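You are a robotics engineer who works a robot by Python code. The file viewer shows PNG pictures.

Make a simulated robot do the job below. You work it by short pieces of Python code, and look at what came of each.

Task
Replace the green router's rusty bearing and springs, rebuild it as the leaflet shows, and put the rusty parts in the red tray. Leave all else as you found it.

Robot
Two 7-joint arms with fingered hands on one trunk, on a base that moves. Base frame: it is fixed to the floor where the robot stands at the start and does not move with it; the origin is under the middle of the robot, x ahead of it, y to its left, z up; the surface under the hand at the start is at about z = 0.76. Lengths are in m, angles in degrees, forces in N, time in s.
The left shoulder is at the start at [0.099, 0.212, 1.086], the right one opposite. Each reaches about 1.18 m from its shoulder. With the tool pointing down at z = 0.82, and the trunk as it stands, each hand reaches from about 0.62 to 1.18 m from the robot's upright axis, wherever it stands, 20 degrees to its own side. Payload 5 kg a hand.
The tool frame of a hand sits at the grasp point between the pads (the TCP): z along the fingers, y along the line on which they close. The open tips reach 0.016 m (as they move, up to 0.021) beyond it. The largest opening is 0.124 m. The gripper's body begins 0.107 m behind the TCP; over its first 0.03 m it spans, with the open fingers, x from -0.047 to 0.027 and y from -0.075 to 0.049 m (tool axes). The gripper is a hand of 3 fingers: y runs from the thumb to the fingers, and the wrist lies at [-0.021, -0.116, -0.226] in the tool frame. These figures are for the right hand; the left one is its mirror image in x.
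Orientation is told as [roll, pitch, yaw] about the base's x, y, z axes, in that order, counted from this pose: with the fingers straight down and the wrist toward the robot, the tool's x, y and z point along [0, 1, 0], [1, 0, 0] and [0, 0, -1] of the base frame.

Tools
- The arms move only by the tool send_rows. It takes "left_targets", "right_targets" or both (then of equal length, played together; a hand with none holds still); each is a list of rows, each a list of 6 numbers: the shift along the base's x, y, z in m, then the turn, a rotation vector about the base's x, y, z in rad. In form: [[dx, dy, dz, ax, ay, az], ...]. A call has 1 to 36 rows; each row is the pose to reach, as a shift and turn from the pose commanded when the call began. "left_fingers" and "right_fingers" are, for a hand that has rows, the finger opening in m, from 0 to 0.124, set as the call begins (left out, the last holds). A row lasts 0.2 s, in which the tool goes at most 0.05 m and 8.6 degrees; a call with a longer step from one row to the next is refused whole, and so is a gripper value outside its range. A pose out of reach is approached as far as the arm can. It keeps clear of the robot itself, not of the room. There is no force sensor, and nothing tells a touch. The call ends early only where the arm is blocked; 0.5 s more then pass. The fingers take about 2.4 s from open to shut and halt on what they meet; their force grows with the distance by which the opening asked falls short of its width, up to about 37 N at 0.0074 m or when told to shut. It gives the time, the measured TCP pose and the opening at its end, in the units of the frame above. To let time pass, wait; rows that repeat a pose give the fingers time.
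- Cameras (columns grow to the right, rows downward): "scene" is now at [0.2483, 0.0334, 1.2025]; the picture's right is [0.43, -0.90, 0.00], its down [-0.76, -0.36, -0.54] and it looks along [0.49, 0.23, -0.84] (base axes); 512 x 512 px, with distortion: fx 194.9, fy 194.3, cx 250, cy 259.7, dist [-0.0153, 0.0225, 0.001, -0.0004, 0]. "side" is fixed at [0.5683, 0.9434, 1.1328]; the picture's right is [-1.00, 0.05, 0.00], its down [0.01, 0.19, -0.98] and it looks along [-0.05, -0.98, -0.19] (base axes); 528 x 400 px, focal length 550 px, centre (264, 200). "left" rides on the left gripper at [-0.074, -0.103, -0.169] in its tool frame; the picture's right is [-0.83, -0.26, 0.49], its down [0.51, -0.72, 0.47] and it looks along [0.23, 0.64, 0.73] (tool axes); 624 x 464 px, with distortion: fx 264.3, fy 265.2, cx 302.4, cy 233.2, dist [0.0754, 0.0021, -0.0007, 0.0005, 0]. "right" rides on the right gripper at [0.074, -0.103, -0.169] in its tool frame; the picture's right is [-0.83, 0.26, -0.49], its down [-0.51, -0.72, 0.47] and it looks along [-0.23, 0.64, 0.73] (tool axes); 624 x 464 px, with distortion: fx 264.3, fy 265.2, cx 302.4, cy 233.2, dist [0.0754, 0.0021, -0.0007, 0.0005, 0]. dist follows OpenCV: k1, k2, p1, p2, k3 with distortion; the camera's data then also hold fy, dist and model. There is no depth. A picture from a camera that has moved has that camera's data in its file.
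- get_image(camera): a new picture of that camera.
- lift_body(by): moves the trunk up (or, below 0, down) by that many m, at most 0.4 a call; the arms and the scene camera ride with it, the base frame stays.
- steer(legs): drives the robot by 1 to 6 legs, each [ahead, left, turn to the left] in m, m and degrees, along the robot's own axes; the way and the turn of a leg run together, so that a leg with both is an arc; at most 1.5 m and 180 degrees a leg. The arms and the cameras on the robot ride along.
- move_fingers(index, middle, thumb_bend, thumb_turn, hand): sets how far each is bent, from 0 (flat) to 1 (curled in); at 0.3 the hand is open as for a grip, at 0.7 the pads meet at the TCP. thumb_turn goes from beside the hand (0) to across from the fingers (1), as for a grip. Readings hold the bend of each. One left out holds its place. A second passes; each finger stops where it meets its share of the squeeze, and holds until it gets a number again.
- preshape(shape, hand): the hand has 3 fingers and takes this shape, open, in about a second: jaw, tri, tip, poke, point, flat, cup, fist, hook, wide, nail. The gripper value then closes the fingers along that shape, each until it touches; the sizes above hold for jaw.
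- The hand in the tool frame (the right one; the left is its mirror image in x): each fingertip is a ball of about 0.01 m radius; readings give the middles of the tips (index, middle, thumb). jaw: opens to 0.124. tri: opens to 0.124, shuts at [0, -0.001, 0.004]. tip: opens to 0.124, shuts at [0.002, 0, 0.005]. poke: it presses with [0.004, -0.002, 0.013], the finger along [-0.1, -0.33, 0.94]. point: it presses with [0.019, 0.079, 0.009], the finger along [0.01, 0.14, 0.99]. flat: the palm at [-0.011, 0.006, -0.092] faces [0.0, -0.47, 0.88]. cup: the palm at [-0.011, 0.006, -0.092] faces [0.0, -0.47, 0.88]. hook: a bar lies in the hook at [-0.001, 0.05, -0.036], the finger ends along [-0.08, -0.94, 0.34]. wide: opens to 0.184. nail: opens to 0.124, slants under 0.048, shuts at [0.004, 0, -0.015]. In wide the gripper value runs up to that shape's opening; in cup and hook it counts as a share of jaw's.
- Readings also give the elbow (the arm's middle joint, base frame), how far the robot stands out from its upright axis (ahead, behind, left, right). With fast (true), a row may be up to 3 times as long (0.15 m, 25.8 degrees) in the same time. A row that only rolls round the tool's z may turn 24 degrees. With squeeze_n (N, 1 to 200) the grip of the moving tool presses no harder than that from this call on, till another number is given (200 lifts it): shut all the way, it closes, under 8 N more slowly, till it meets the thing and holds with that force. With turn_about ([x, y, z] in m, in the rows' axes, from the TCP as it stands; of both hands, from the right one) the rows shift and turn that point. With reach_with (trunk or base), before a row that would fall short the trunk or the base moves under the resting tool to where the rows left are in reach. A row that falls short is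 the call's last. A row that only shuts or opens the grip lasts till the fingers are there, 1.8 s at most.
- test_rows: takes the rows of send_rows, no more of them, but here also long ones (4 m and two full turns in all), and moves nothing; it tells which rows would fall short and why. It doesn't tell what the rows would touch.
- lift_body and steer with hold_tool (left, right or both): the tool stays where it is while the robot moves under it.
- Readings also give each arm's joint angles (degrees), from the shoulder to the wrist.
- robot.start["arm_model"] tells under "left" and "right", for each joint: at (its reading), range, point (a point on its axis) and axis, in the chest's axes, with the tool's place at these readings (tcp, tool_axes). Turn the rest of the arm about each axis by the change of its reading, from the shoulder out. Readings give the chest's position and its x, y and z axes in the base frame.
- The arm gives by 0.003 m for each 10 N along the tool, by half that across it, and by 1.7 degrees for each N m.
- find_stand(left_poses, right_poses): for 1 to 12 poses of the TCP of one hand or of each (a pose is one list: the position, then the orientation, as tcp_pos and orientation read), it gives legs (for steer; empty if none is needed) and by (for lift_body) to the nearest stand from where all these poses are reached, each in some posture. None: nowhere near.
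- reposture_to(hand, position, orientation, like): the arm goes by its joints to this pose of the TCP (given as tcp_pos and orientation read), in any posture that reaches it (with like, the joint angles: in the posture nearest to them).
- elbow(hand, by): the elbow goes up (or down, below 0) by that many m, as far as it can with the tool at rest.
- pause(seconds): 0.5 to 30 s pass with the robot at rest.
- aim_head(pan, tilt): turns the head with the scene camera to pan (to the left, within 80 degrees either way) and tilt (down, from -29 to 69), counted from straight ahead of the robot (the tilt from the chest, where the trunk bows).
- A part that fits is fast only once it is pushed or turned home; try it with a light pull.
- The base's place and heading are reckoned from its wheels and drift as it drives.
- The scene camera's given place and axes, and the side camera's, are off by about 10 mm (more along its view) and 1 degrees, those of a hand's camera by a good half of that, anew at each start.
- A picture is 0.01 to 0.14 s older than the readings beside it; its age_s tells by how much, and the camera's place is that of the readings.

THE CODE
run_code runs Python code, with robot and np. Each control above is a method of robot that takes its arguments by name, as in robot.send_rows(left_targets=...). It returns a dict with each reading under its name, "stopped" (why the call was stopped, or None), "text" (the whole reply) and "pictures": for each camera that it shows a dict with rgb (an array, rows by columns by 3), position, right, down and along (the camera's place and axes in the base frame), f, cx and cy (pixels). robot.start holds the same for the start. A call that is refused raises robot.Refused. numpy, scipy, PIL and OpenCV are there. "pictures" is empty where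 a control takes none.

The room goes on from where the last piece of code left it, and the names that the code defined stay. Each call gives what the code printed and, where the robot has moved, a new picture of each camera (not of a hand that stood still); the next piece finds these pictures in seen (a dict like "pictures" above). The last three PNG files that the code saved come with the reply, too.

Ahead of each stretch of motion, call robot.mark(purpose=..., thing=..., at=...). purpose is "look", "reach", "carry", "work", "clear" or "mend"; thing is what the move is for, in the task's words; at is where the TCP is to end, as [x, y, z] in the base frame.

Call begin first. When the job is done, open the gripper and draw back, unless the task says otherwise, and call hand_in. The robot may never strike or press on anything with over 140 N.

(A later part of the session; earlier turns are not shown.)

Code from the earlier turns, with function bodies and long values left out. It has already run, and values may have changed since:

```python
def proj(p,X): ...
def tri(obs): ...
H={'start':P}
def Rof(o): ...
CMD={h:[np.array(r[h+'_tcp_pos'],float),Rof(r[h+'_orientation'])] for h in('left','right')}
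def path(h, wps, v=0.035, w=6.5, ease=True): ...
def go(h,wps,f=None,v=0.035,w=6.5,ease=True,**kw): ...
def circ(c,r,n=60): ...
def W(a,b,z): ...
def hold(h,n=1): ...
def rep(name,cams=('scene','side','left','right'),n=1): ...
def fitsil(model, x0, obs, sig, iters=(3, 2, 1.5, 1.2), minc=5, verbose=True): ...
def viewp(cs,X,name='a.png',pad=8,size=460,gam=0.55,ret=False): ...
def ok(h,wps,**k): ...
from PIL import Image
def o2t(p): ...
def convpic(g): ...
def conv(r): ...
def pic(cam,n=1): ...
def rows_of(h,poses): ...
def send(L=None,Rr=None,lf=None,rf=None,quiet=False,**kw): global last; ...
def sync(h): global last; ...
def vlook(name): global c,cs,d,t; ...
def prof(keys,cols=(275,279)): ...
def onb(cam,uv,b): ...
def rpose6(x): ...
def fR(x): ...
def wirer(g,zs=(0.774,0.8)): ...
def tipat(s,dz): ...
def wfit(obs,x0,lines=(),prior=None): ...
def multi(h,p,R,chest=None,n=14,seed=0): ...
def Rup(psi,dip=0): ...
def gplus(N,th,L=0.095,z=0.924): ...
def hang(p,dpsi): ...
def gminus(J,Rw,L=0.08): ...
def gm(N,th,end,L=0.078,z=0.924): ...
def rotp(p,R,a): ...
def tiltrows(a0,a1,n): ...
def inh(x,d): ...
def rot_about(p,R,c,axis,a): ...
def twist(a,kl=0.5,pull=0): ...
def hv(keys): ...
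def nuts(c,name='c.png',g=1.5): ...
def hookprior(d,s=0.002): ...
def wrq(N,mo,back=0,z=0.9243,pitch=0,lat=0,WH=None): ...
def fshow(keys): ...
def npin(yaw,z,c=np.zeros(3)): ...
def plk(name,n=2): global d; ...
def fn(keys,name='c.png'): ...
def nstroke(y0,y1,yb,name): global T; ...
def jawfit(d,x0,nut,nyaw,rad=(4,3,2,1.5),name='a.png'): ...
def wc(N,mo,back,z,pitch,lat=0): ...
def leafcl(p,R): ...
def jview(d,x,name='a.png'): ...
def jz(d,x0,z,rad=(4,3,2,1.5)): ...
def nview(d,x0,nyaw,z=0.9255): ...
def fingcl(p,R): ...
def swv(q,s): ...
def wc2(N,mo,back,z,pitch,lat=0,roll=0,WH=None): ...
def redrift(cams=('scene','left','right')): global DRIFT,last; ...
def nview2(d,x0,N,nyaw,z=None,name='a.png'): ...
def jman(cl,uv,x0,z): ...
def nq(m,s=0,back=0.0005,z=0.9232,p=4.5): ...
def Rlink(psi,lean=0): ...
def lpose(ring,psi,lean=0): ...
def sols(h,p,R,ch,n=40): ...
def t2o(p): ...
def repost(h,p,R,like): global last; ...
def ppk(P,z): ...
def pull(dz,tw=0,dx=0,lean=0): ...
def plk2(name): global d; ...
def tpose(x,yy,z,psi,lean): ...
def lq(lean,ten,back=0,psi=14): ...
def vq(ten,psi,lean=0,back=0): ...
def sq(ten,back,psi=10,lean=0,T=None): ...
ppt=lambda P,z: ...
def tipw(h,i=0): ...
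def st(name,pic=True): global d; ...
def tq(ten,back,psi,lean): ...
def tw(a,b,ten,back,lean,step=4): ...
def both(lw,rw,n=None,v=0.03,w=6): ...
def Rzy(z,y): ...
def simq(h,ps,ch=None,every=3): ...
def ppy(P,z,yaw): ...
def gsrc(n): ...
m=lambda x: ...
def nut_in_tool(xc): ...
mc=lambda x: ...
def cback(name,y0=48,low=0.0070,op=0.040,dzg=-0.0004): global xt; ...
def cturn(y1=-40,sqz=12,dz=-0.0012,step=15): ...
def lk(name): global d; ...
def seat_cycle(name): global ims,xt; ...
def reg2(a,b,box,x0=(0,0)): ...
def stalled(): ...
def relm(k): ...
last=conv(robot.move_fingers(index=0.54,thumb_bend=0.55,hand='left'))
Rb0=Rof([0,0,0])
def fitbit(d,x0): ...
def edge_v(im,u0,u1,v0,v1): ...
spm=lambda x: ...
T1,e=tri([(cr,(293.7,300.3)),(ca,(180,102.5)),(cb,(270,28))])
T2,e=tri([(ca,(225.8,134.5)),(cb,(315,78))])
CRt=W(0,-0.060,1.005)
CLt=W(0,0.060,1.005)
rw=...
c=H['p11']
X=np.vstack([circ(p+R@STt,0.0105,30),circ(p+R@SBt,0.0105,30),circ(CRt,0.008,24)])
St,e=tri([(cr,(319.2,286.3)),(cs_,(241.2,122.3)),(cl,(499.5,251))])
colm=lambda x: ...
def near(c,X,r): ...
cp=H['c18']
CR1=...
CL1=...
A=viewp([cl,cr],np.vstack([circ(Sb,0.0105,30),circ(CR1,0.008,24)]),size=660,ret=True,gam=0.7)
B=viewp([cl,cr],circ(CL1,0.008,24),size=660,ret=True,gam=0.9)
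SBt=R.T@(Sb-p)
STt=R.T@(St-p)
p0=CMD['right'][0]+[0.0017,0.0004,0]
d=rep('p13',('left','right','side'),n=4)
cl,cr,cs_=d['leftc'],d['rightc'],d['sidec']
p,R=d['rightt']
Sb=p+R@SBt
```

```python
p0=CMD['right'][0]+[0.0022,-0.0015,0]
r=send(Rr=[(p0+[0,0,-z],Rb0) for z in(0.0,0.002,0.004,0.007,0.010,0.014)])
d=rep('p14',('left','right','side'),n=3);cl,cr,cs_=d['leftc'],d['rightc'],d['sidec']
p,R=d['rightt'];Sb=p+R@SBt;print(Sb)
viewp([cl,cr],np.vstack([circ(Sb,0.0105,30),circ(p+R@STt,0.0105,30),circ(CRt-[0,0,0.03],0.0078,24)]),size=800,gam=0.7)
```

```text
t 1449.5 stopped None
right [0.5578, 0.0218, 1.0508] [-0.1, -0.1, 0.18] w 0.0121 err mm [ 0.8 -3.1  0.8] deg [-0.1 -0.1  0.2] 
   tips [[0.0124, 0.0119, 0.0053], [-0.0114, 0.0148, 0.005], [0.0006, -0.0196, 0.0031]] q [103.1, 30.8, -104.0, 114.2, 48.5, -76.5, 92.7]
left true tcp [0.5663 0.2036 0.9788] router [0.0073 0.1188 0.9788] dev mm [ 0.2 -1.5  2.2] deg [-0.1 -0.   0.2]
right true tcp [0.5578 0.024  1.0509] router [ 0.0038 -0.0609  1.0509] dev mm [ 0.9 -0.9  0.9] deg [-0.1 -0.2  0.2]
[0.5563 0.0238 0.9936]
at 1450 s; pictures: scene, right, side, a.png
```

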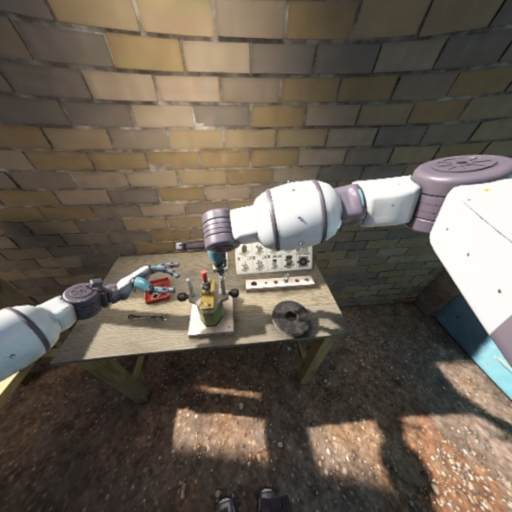

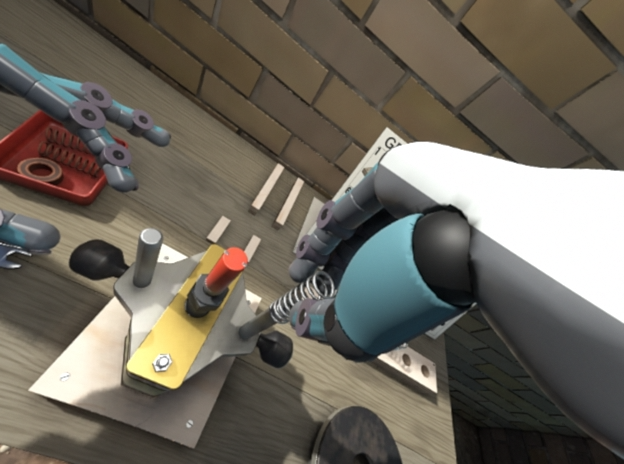

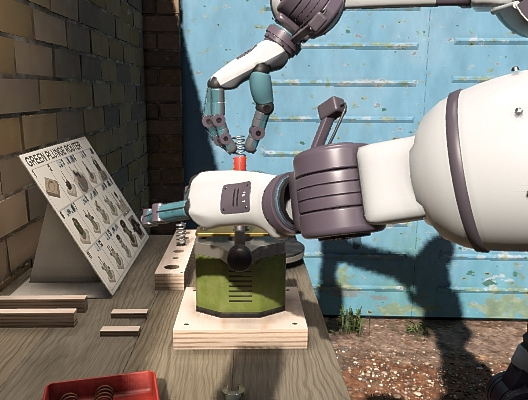

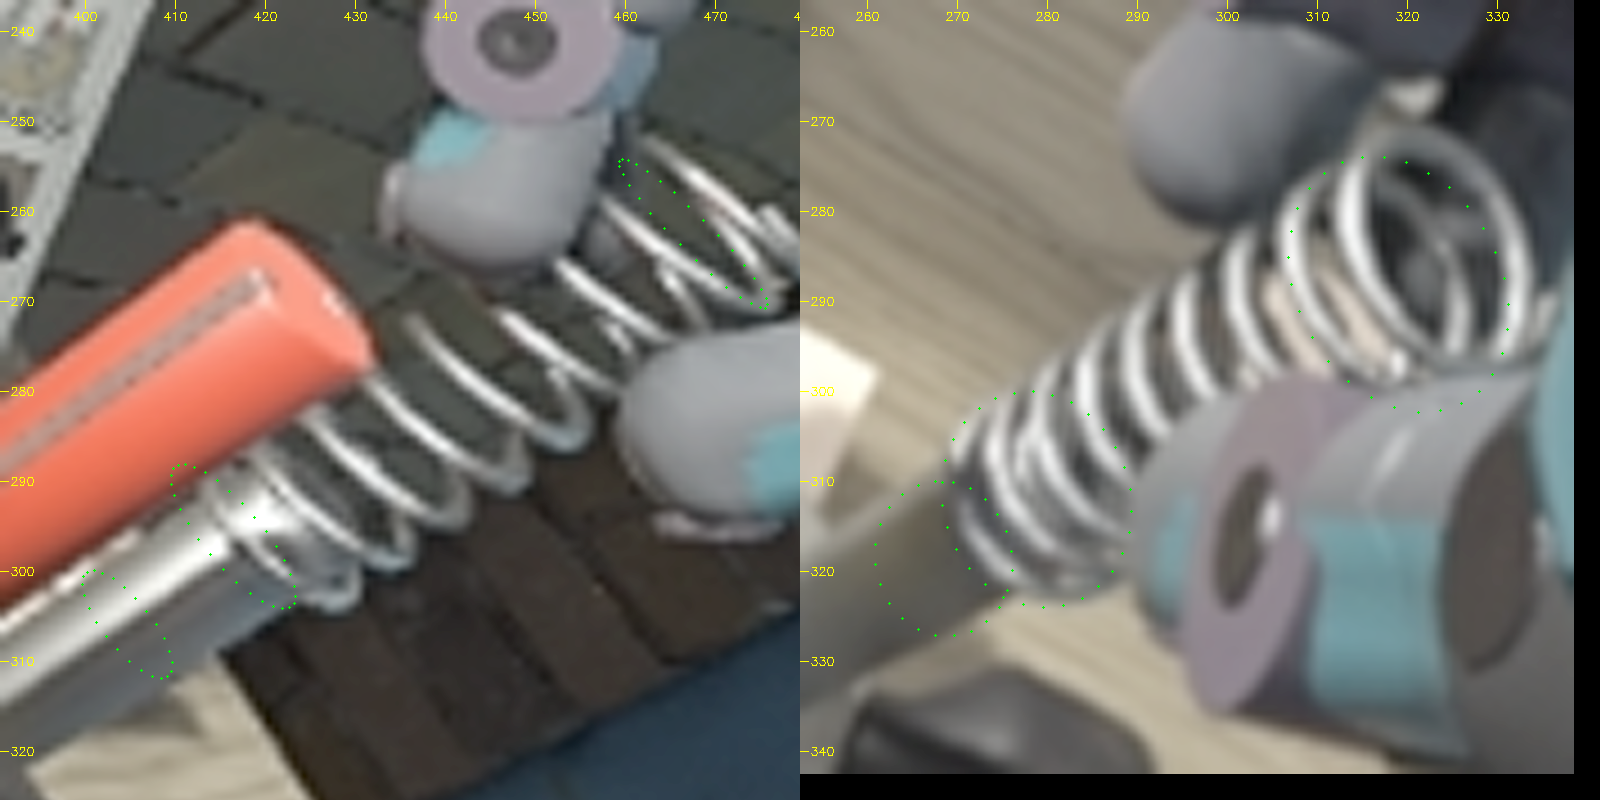

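```python
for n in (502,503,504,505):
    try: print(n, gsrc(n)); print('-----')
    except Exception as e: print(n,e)
d=rep('s1a')
X=np.array([CRt,CRt+[0,0,0.06],CRt-[0,0,0.03]])
viewp([d['leftc'],d['rightc'],d['sidec']],X,'a.png',pad=20,size=560)
```

```text
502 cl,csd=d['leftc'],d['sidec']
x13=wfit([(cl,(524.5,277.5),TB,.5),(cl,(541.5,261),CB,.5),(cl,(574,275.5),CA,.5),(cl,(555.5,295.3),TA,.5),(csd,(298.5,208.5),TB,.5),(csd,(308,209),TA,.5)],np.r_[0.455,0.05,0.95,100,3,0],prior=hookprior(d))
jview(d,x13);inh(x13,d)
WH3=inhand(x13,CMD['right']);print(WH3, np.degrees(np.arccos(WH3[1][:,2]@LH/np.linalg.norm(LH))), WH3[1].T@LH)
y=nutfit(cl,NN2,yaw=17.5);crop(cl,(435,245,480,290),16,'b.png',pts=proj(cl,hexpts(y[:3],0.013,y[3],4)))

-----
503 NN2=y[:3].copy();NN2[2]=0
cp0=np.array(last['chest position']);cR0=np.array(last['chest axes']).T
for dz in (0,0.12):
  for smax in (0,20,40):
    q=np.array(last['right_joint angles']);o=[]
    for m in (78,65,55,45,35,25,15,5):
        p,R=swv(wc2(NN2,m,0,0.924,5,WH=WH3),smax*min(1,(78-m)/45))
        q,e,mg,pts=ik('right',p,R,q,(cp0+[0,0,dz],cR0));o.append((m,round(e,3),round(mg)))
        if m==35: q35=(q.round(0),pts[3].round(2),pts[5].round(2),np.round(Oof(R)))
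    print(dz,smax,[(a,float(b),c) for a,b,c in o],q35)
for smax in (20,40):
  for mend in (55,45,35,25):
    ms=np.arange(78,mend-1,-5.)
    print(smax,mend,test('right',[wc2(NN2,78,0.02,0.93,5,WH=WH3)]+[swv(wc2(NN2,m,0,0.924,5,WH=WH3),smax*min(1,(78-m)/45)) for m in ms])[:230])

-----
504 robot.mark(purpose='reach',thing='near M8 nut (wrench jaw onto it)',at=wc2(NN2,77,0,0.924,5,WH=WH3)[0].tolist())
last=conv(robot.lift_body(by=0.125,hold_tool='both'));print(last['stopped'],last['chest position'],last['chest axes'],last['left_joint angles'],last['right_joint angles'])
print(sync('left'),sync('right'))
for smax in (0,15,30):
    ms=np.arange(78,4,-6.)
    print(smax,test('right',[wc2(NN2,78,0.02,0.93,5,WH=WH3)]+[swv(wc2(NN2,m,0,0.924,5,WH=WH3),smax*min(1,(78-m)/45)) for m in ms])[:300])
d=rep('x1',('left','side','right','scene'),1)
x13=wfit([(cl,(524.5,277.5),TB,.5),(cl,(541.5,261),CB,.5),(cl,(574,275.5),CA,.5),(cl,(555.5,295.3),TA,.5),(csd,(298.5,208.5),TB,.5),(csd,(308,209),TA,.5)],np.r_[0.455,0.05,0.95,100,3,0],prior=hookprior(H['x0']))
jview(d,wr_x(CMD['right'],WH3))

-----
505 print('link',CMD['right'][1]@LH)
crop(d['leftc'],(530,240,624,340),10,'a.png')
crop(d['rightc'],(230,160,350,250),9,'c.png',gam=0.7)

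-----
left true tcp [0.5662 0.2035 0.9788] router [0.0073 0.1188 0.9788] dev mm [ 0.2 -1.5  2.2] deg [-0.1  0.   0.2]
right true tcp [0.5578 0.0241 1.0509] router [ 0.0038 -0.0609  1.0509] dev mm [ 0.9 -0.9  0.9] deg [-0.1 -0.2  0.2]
at 1450 s; pictures: a.png
```

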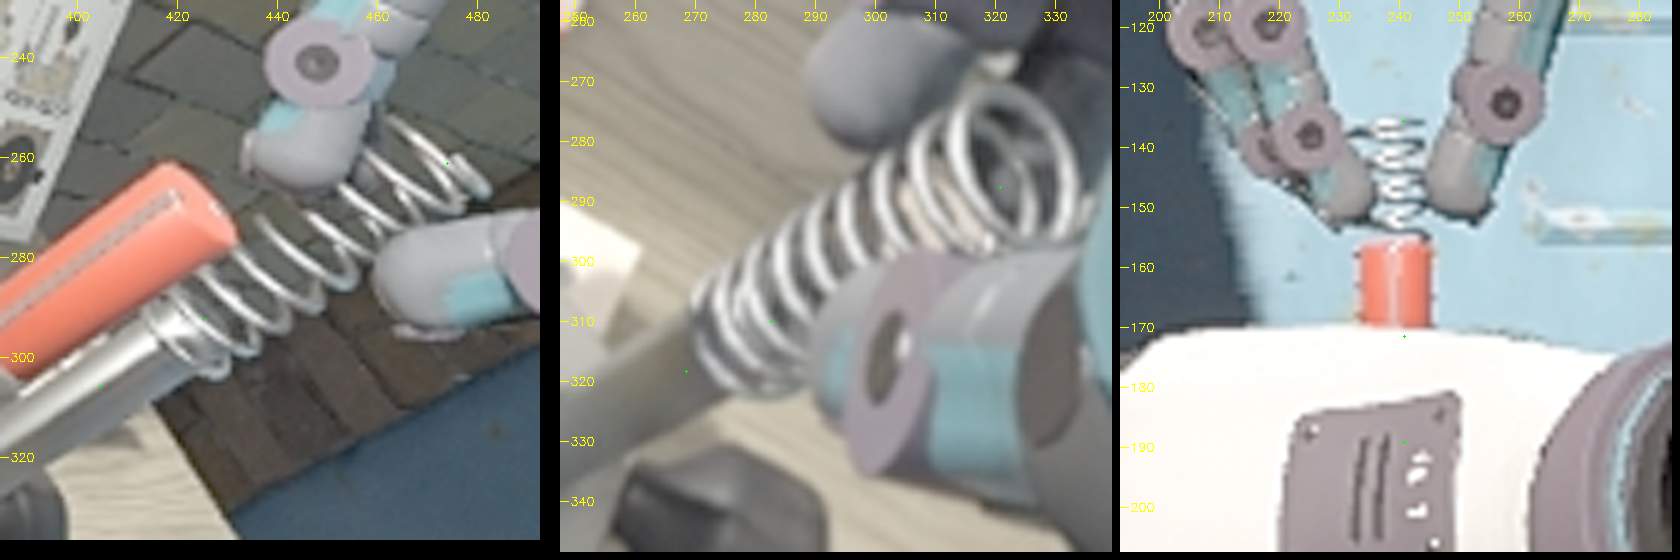

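```python
robot.mark(purpose='carry',thing='new spring onto the right column',at=[0.5545,0.026,0.966])
p0=CMD['right'][0].copy()
p1=p0+[-0.002,0.0009,-0.001]
ps=[(p0+(p1-p0)*0.5,Rb0 if np.ndim(Rb0)==2 else Rof(Rb0)),(p1,CMD['right'][1])]
ps=[(p0+(p1-p0)*0.5,CMD['right'][1]),(p1,CMD['right'][1])]+[(p1+[0,0,-0.003*(i+1)],CMD['right'][1]) for i in range(5)]
send(Rr=ps)
d=rep('s1b')
X=np.array([CRt,CRt+[0,0,0.06],CRt-[0,0,0.04]])
viewp([d['leftc'],d['rightc'],d['sidec']],X,'a.png',pad=20,size=560)
```

```text
t 1451.3 stopped None
right [0.5542, 0.0245, 1.0344] [-0.1, -0.2, 0.18] w 0.0122 err mm [-0.8 -1.3  0.4] deg [-0.1 -0.2  0.2] 
   tips [[0.0124, 0.0119, 0.0053], [-0.0114, 0.0148, 0.005], [0.0006, -0.0196, 0.0031]] q [101.7, 30.5, -104.4, 114.1, 46.7, -76.4, 93.5]
left true tcp [0.5665 0.2037 0.9784] router [0.0076 0.1189 0.9784] dev mm [ 0.5 -1.4  1.8] deg [-0.1  0.   0.2]
right true tcp [0.5561 0.025  1.0349] router [ 0.002  -0.0599  1.0349] dev mm [ 1.1 -0.8  0.9] deg [-0.2 -0.2  0.2]
at 1451 s; pictures: scene, right, side, a.png
```

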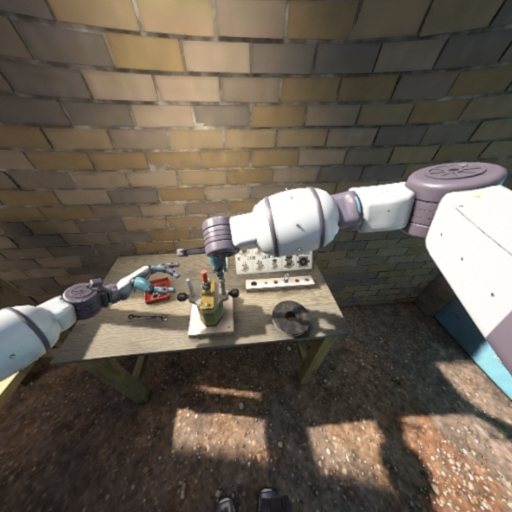

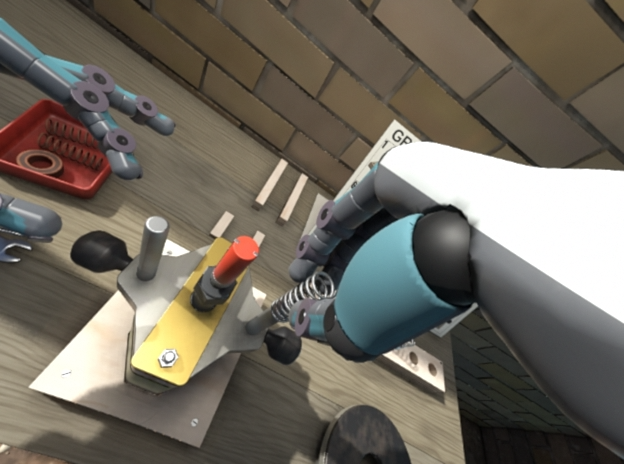

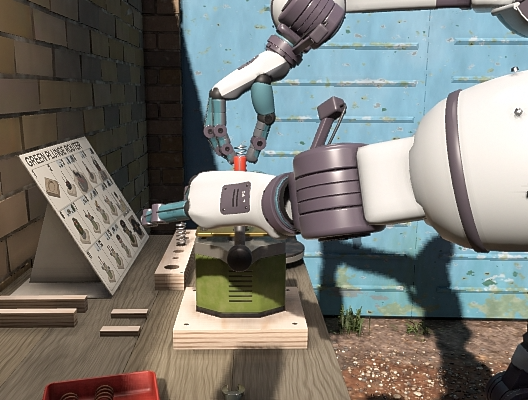

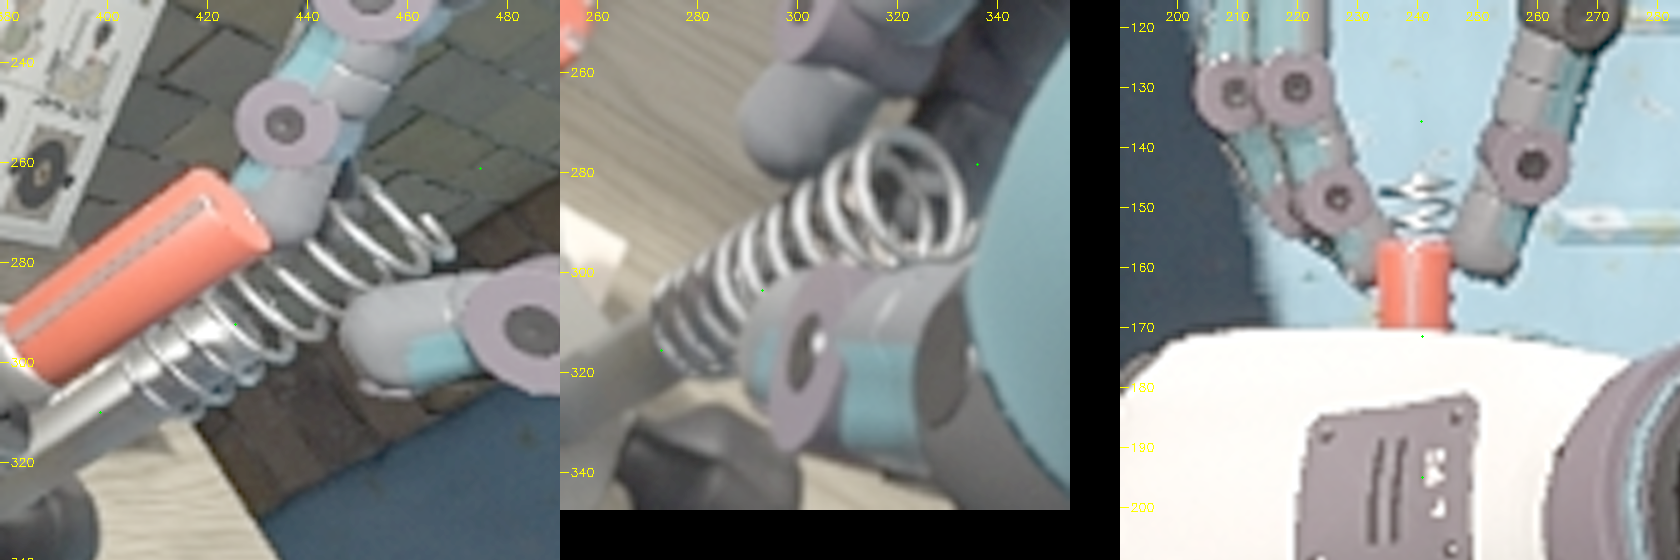

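```python
p1=CMD['right'][0].copy()
wps=[(p1+[0.0002,0,-0.055],None)]
assert ok('right',wps)
go('right',wps,v=0.006)
d=rep('s1c')
X=np.array([CRt,CRt-[0,0,0.1]])
viewp([d['leftc'],d['rightc'],d['sidec']],X,'a.png',pad=20,size=560)
```

```text
t 1454.3 stopped None
right [0.5558, 0.0263, 0.9804] [-0.1, -0.2, 0.18] w 0.0125 err mm [0.6 0.5 1.4] deg [-0.1 -0.2  0.2] 
   tips [[0.0124, 0.0119, 0.0053], [-0.0114, 0.0148, 0.005], [0.0006, -0.0196, 0.0031]] q [97.8, 29.4, -107.1, 112.0, 41.9, -74.1, 95.6]
left true tcp [0.5665 0.2037 0.9784] router [0.0075 0.119  0.9784] dev mm [ 0.4 -1.3  1.8] deg [-0.1  0.   0.2]
right true tcp [0.5556 0.0264 0.9801] router [ 0.0015 -0.0586  0.9801] dev mm [0.4 0.6 1.1] deg [-0.1 -0.2  0.2]
at 1454 s; pictures: scene, right, side, a.png
```

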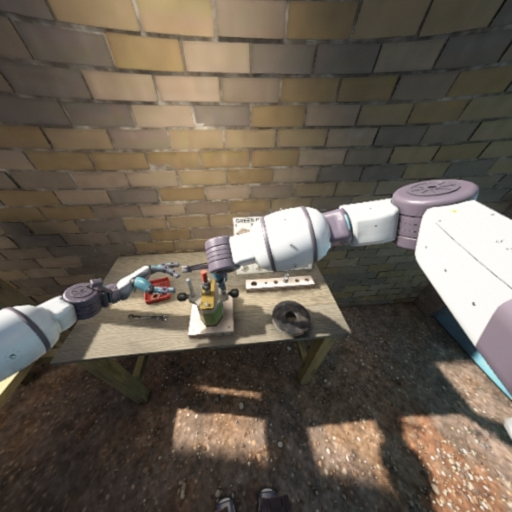

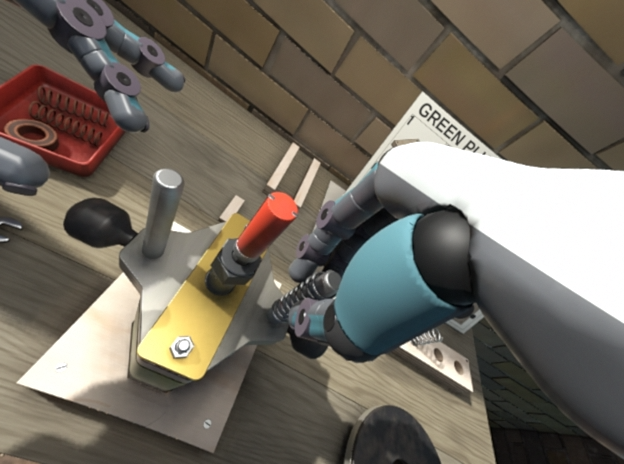

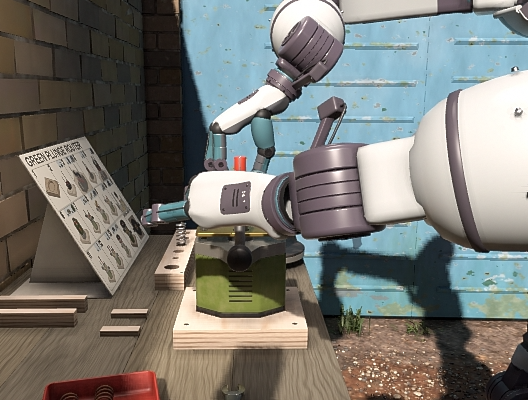

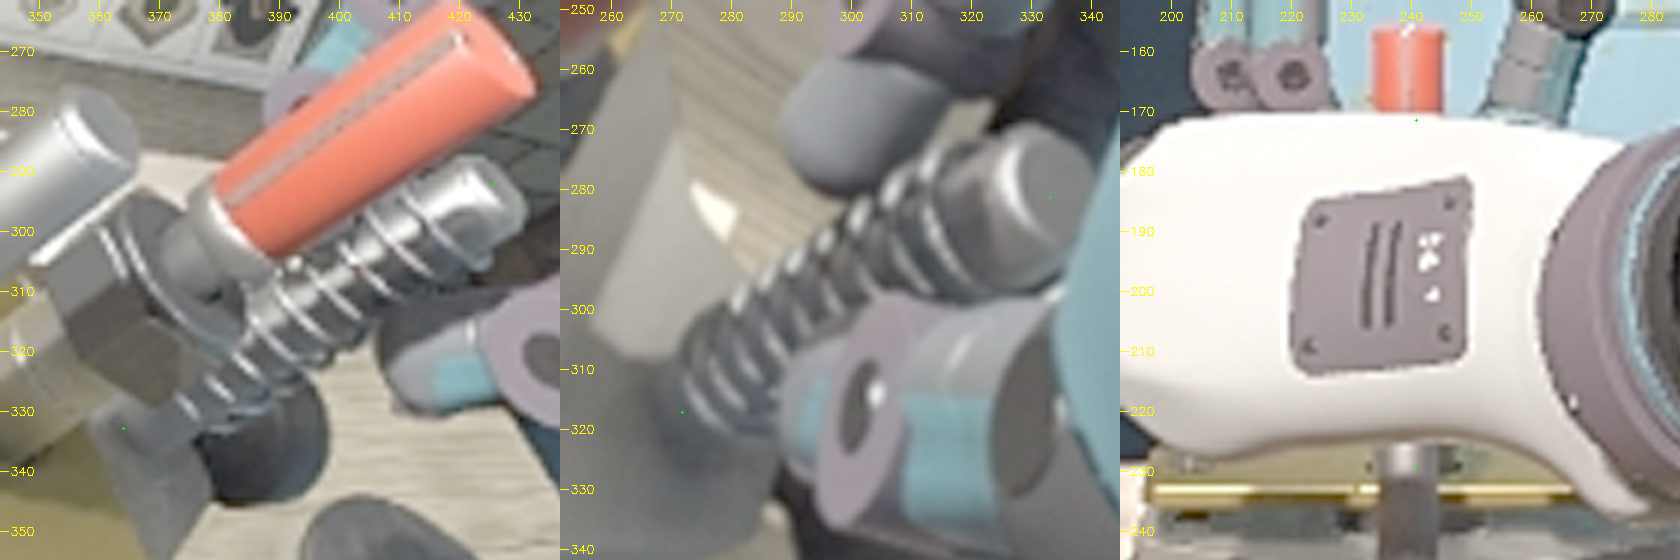

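```python
p1=CMD['right'][0].copy()
go('right',[(p1+[0,-0.0007,-0.0195],None)],v=0.005)
d=rep('s1d',('left','right'))
a=viewp([d['leftc'],d['rightc']],X,'a.png',pad=20,size=560,ret=True)
robot.mark(purpose='clear',thing='new spring on the right column',at=[0.556,0.0,1.08])
send(Rr=hold('right',3),rf=0.04)
d=rep('s1e',('left','right'))
b=viewp([d['leftc'],d['rightc']],X,'a.png',pad=20,size=560,ret=True)
Image.fromarray(np.vstack([a,b])).save('a.png')
```

```text
t 1455.8 stopped None
right [0.5549, 0.0246, 0.9616] [-0.1, -0.2, 0.28] w 0.0125 err mm [-0.3 -0.5  2.1] deg [-0.1 -0.2  0.3] 
   tips [[0.0124, 0.0119, 0.0053], [-0.0114, 0.0148, 0.005], [0.0006, -0.0196, 0.0031]] q [96.2, 29.4, -107.4, 111.2, 40.1, -73.4, 95.9]
left true tcp [0.566  0.2038 0.9785] router [0.0071 0.1191 0.9785] dev mm [-0.  -1.2  1.9] deg [-0.1  0.   0.2]
right true tcp [0.5558 0.0256 0.9622] router [ 0.0017 -0.0594  0.9622] dev mm [0.6 0.5 2.7] deg [-0.1 -0.2  0.2]
t 1457.6 stopped None
right [0.5556, 0.0244, 0.96] [-0.1, -0.1, 0.18] w 0.0398 err mm [ 0.4 -0.7  0.5] deg [-0.1 -0.1  0.2] 
   tips [[0.0133, 0.0291, 0.0052], [-0.0117, 0.0289, 0.005], [0.0, -0.0308, 0.0029]] q [96.1, 29.4, -107.5, 111.1, 40.0, -73.4, 95.9]
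left true tcp [0.5664 0.2037 0.9785] router [0.0075 0.119  0.9785] dev mm [ 0.4 -1.3  1.9] deg [-0.1  0.   0.2]
right true tcp [0.5551 0.0247 0.9608] router [ 0.001  -0.0603  0.9608] dev mm [-0.1 -0.4  1.3] deg [-0.1 -0.1  0.2]
at 1458 s; pictures: scene, right, side, a.png
```

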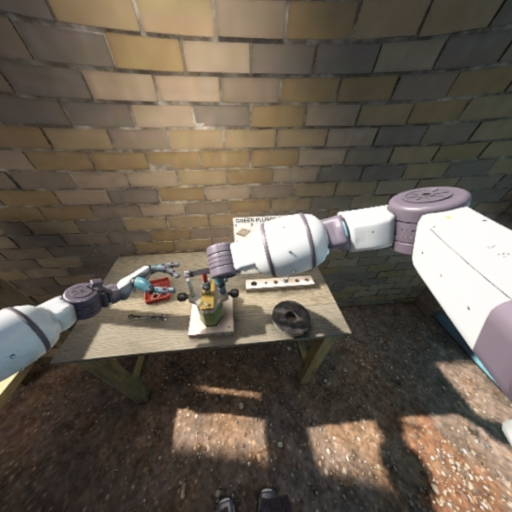

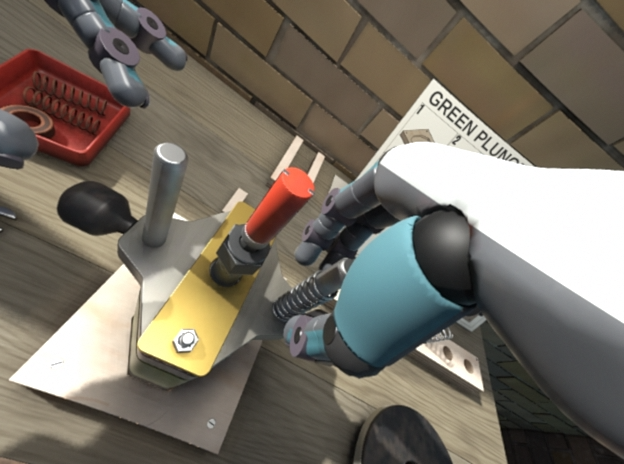

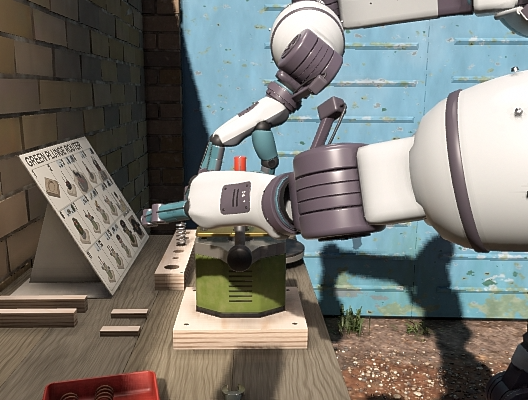

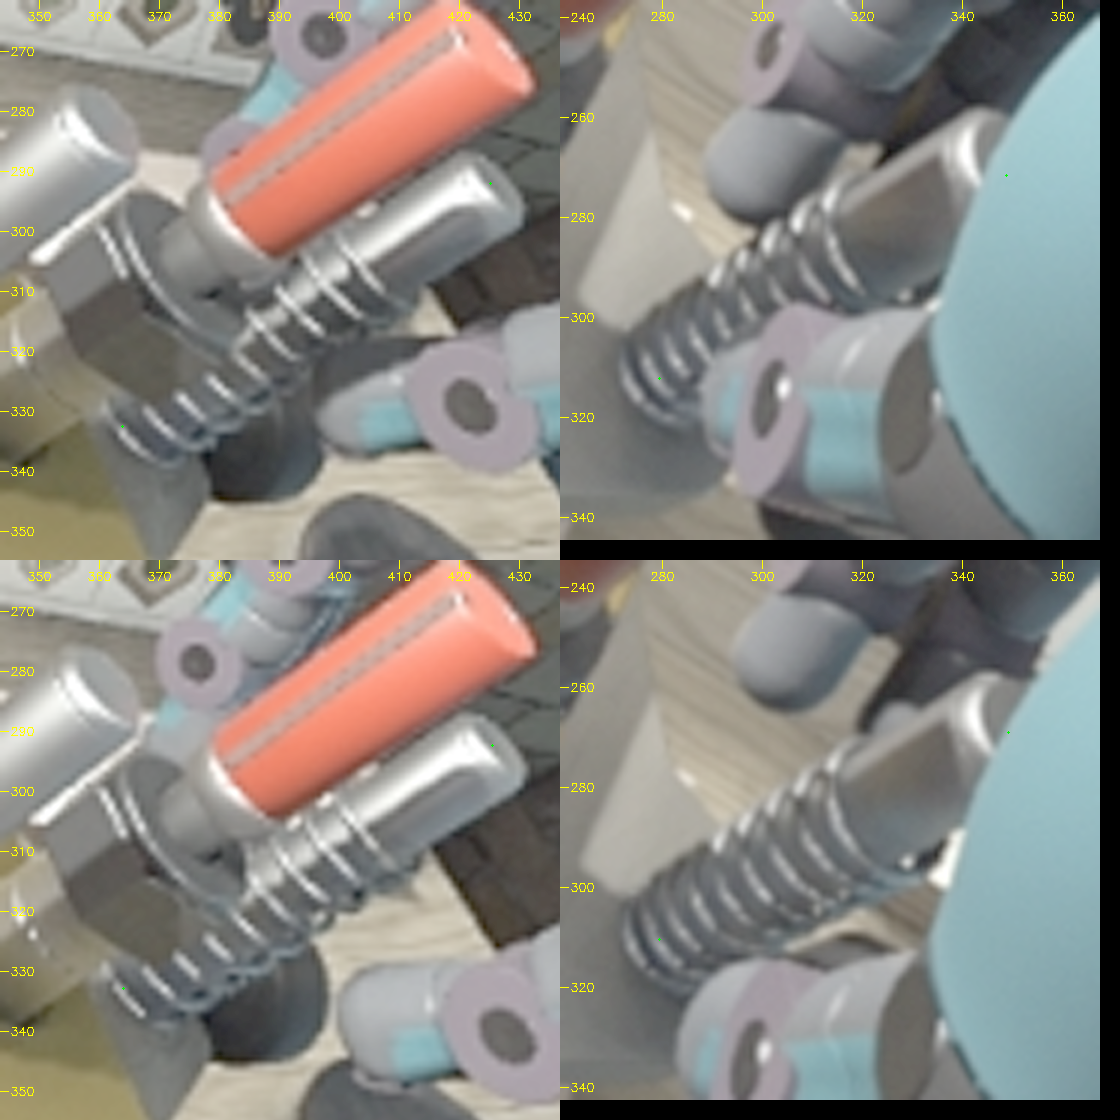

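```python
p0=CMD['right'][0].copy()
G2=T2+np.array([-0.001,0.0003,-0.0085])
rw=[(p0+[0,0,0.075],None,0.022),(p0+[0.015,-0.05,0.09],None),(np.r_[G2[:2]+[-0.015,0.04],0.95],None),(np.r_[G2[:2],0.90],None),(np.r_[G2[:2],0.868],None,0.02)]
lw=[(CMD['left'][0]+[0,0.03,0.005],None,0.006)]
assert ok('right',rw) and ok('left',lw)
robot.mark(purpose='reach',thing='second new spring',at=G2.tolist())
send(L=path('left',lw),Rr=path('right',rw,v=0.04))
d=rep('s2a')
X=np.array([T2,T2-[0,0,0.05],CMD['right'][0]])
viewp([d['rightc'],d['sidec']],X,'a.png',pad=25,size=660)
```

```text
t 1461.4 stopped None
left [0.5662, 0.2341, 0.9812] [-67.6, -0.1, -4.42] w 0.0555 err mm [ 0.2 -0.9 -0.4] deg [-0.1 -0.1  0.1] 
   tips [[-0.0083, 0.0339, 0.0056], [0.0145, 0.1125, -0.0086], [-0.0111, -0.0361, 0.0041]] q [42.0, 62.0, -51.3, 95.3, 141.0, -27.8, -8.5]
right [0.6863, -0.2808, 0.8704] [-0.1, -0.1, 0.18] w 0.0398 err mm [ 1.8 -3.1  2.4] deg [-0.1 -0.1  0.2] 
   tips [[0.0133, 0.0291, 0.0052], [-0.0117, 0.0289, 0.005], [0.0, -0.0308, 0.0029]] q [91.8, 49.4, -110.6, 90.5, 43.9, -41.6, 69.2]
left true tcp [0.5655 0.2344 0.9836] router [0.0058 0.1496 0.9836] dev mm [-0.5 -0.7  2. ] deg [-0.   0.1  0.2]
right true tcp [ 0.6847 -0.2807  0.8704] router [ 0.1389 -0.3621  0.8704] dev mm [ 0.2 -3.   2.4] deg [-0.2 -0.   0.3]
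at 1461 s; pictures: scene, right, left, side, a.png
```

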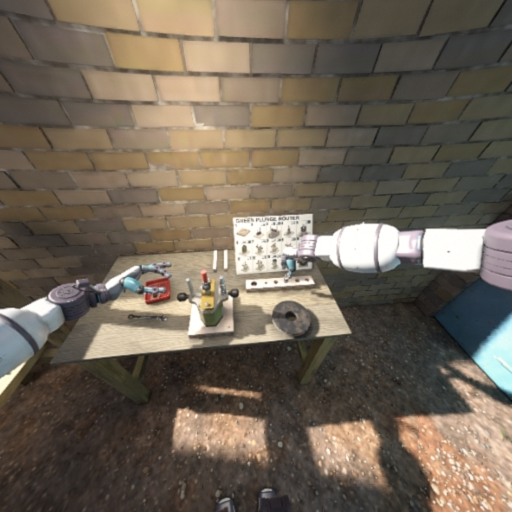

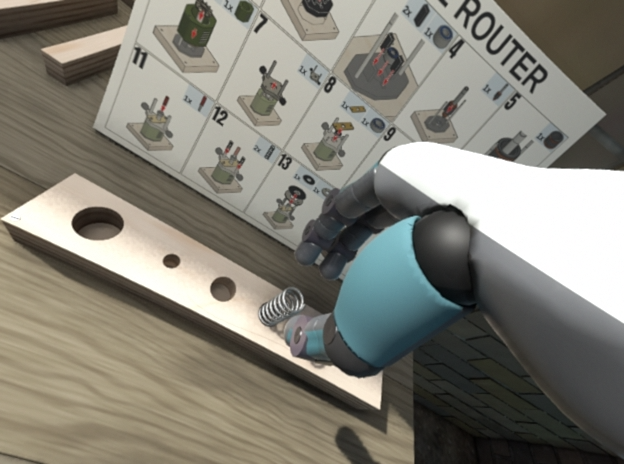

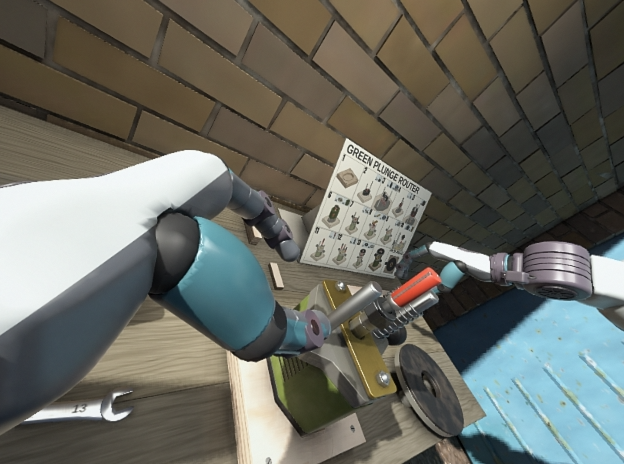

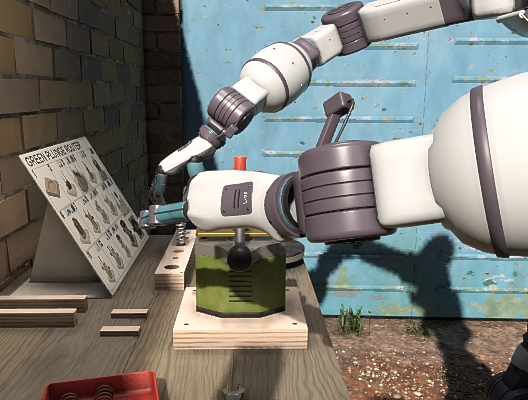

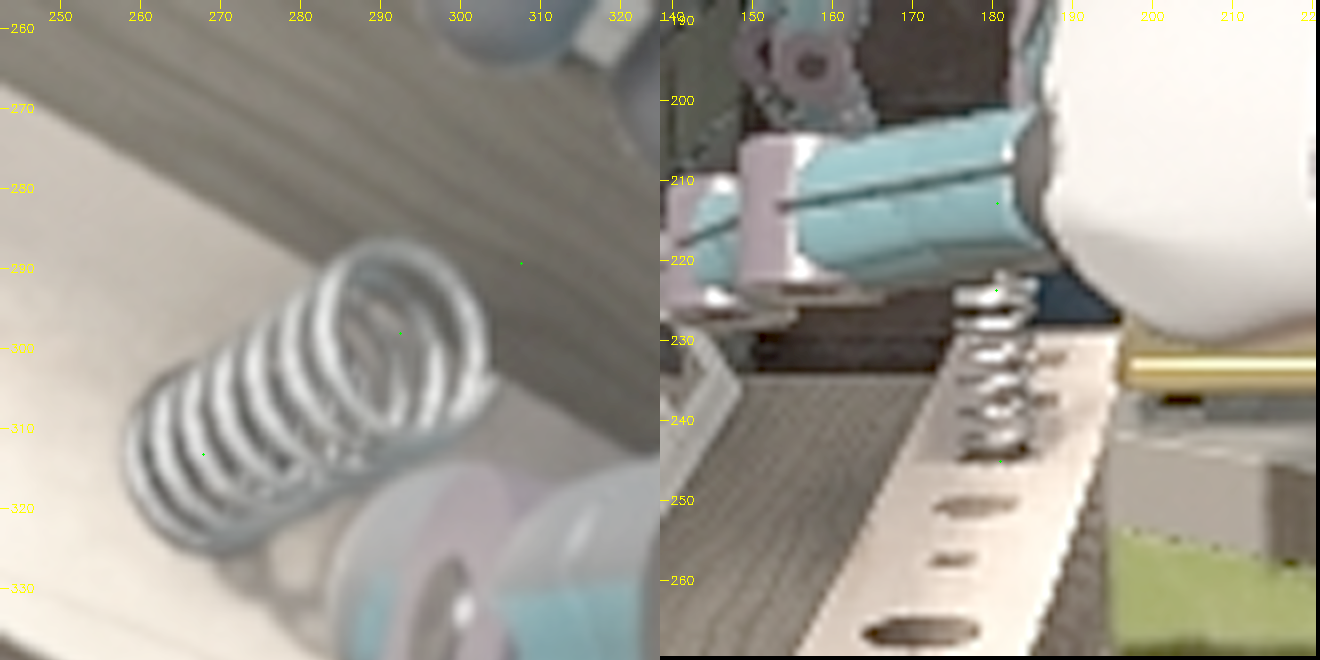

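```python
dev=d['rightt'][0]-CMD['right'][0]
g=G2-dev*np.array([1,0.8,0.8])
go('right',[(np.r_[g[:2],0.858],None),(g,None)],v=0.009)
d=rep('s2b',('right','side'))
X=np.array([T2,T2-[0,0,0.05],CMD['right'][0]])
viewp([d['rightc'],d['sidec']],X,'a.png',pad=25,size=660)
print(G2)
```

```text
t 1463.0 stopped None
right [0.6846, -0.2761, 0.8342] [-0.1, -0.1, 0.18] w 0.0398 err mm [ 0.3 -0.9  1.8] deg [-0.1 -0.1  0.2] 
   tips [[0.0133, 0.0291, 0.0052], [-0.0117, 0.0289, 0.005], [0.0, -0.0308, 0.0029]] q [88.9, 47.6, -110.7, 87.9, 40.9, -39.8, 71.7]
right true tcp [ 0.684  -0.2758  0.8346] router [ 0.138  -0.3572  0.8346] dev mm [-0.3 -0.6  2.2] deg [-0.2 -0.   0.2]
[ 0.6845 -0.2777  0.8343]
at 1463 s; pictures: scene, right, side, a.png
```

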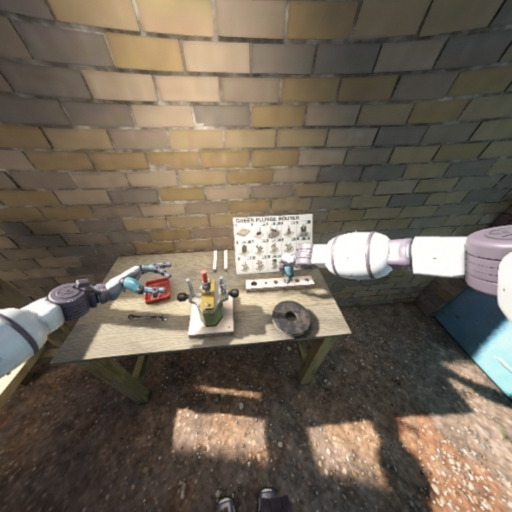

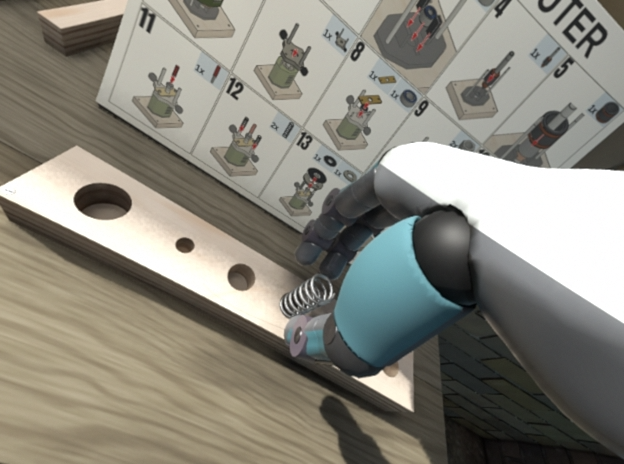

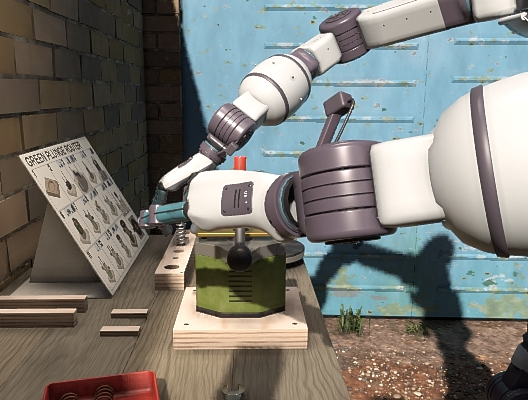

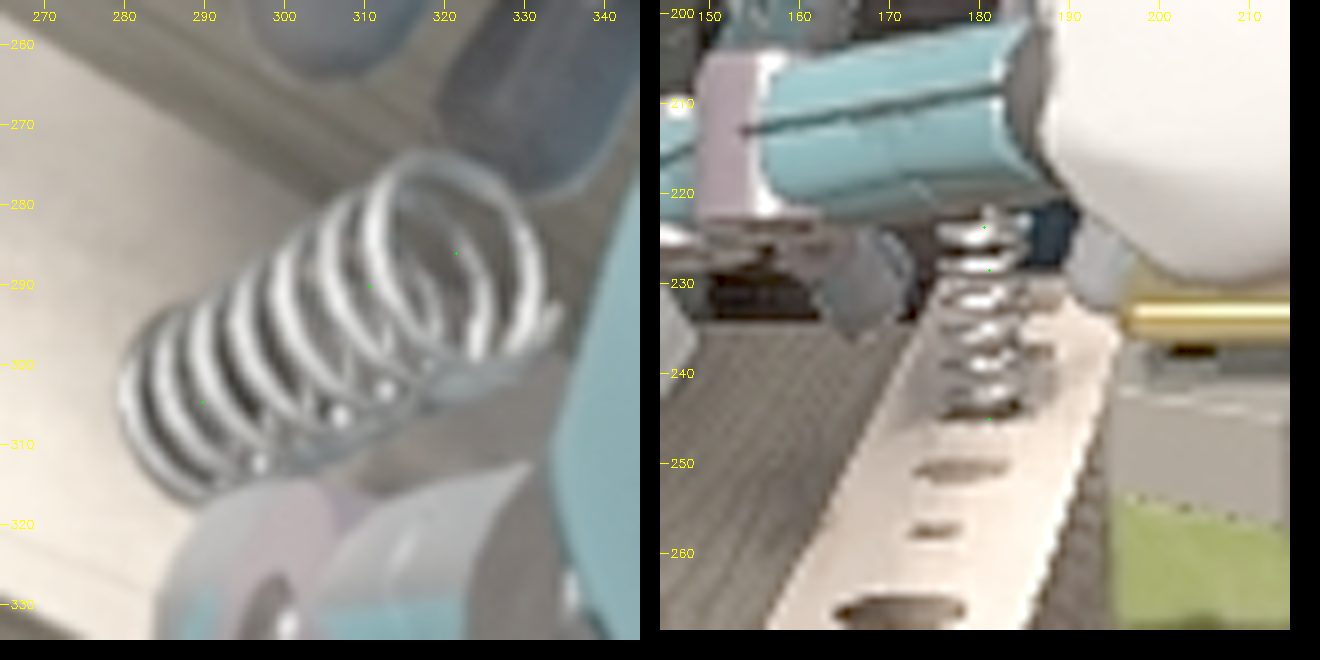

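```python
p=CMD['right'][0]+[0.0003,-0.0016,0]
send(Rr=[(p,CMD['right'][1])]*5,rf=0.0,squeeze_n=5)
d=rep('s2c',('right','side'))
a=viewp([d['rightc'],d['sidec']],X,'a.png',pad=25,size=560,ret=True)
print(last['right_opening'] if 'right_opening' in last else [k for k in last])
Image.fromarray(a).save('a.png')
```

```text
t 1464.5 stopped None
right [0.6846, -0.2767, 0.8332] [-0.1, -0.1, 0.18] w 0.0125 err mm [0.  0.1 0.8] deg [-0.1 -0.1  0.2] 
   tips [[0.0113, 0.0124, 0.005], [-0.0118, 0.0139, 0.0054], [-0.0002, -0.0206, 0.0041]] q [88.9, 47.7, -110.7, 87.9, 40.9, -39.7, 71.6]
right true tcp [ 0.6841 -0.2771  0.8344] router [ 0.1381 -0.3585  0.8344] dev mm [-0.5 -0.3  2.1] deg [-0.2 -0.1  0.3]
['stopped', 'text', 'clock', 'left_tcp_pos', 'left_orientation', 'left_gripper_width', 'left_shape', 'left_bend', 'left_fingertips', 'left_joint angles', 'left_elbow', 'right_tcp_pos', 'right_orientation', 'right_gripper_width', 'right_shape', 'right_bend', 'right_fingertips', 'right_joint angles', 'right_elbow', "right joints allow a turn about the tool's z of", 'trunk travel left (down, up)', 'robot x, y, heading', 'stands out', 'chest position', 'chest axes', 'head pan, tilt', 'pictures', '_conv']
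at 1465 s; pictures: scene, right, side, a.png
```

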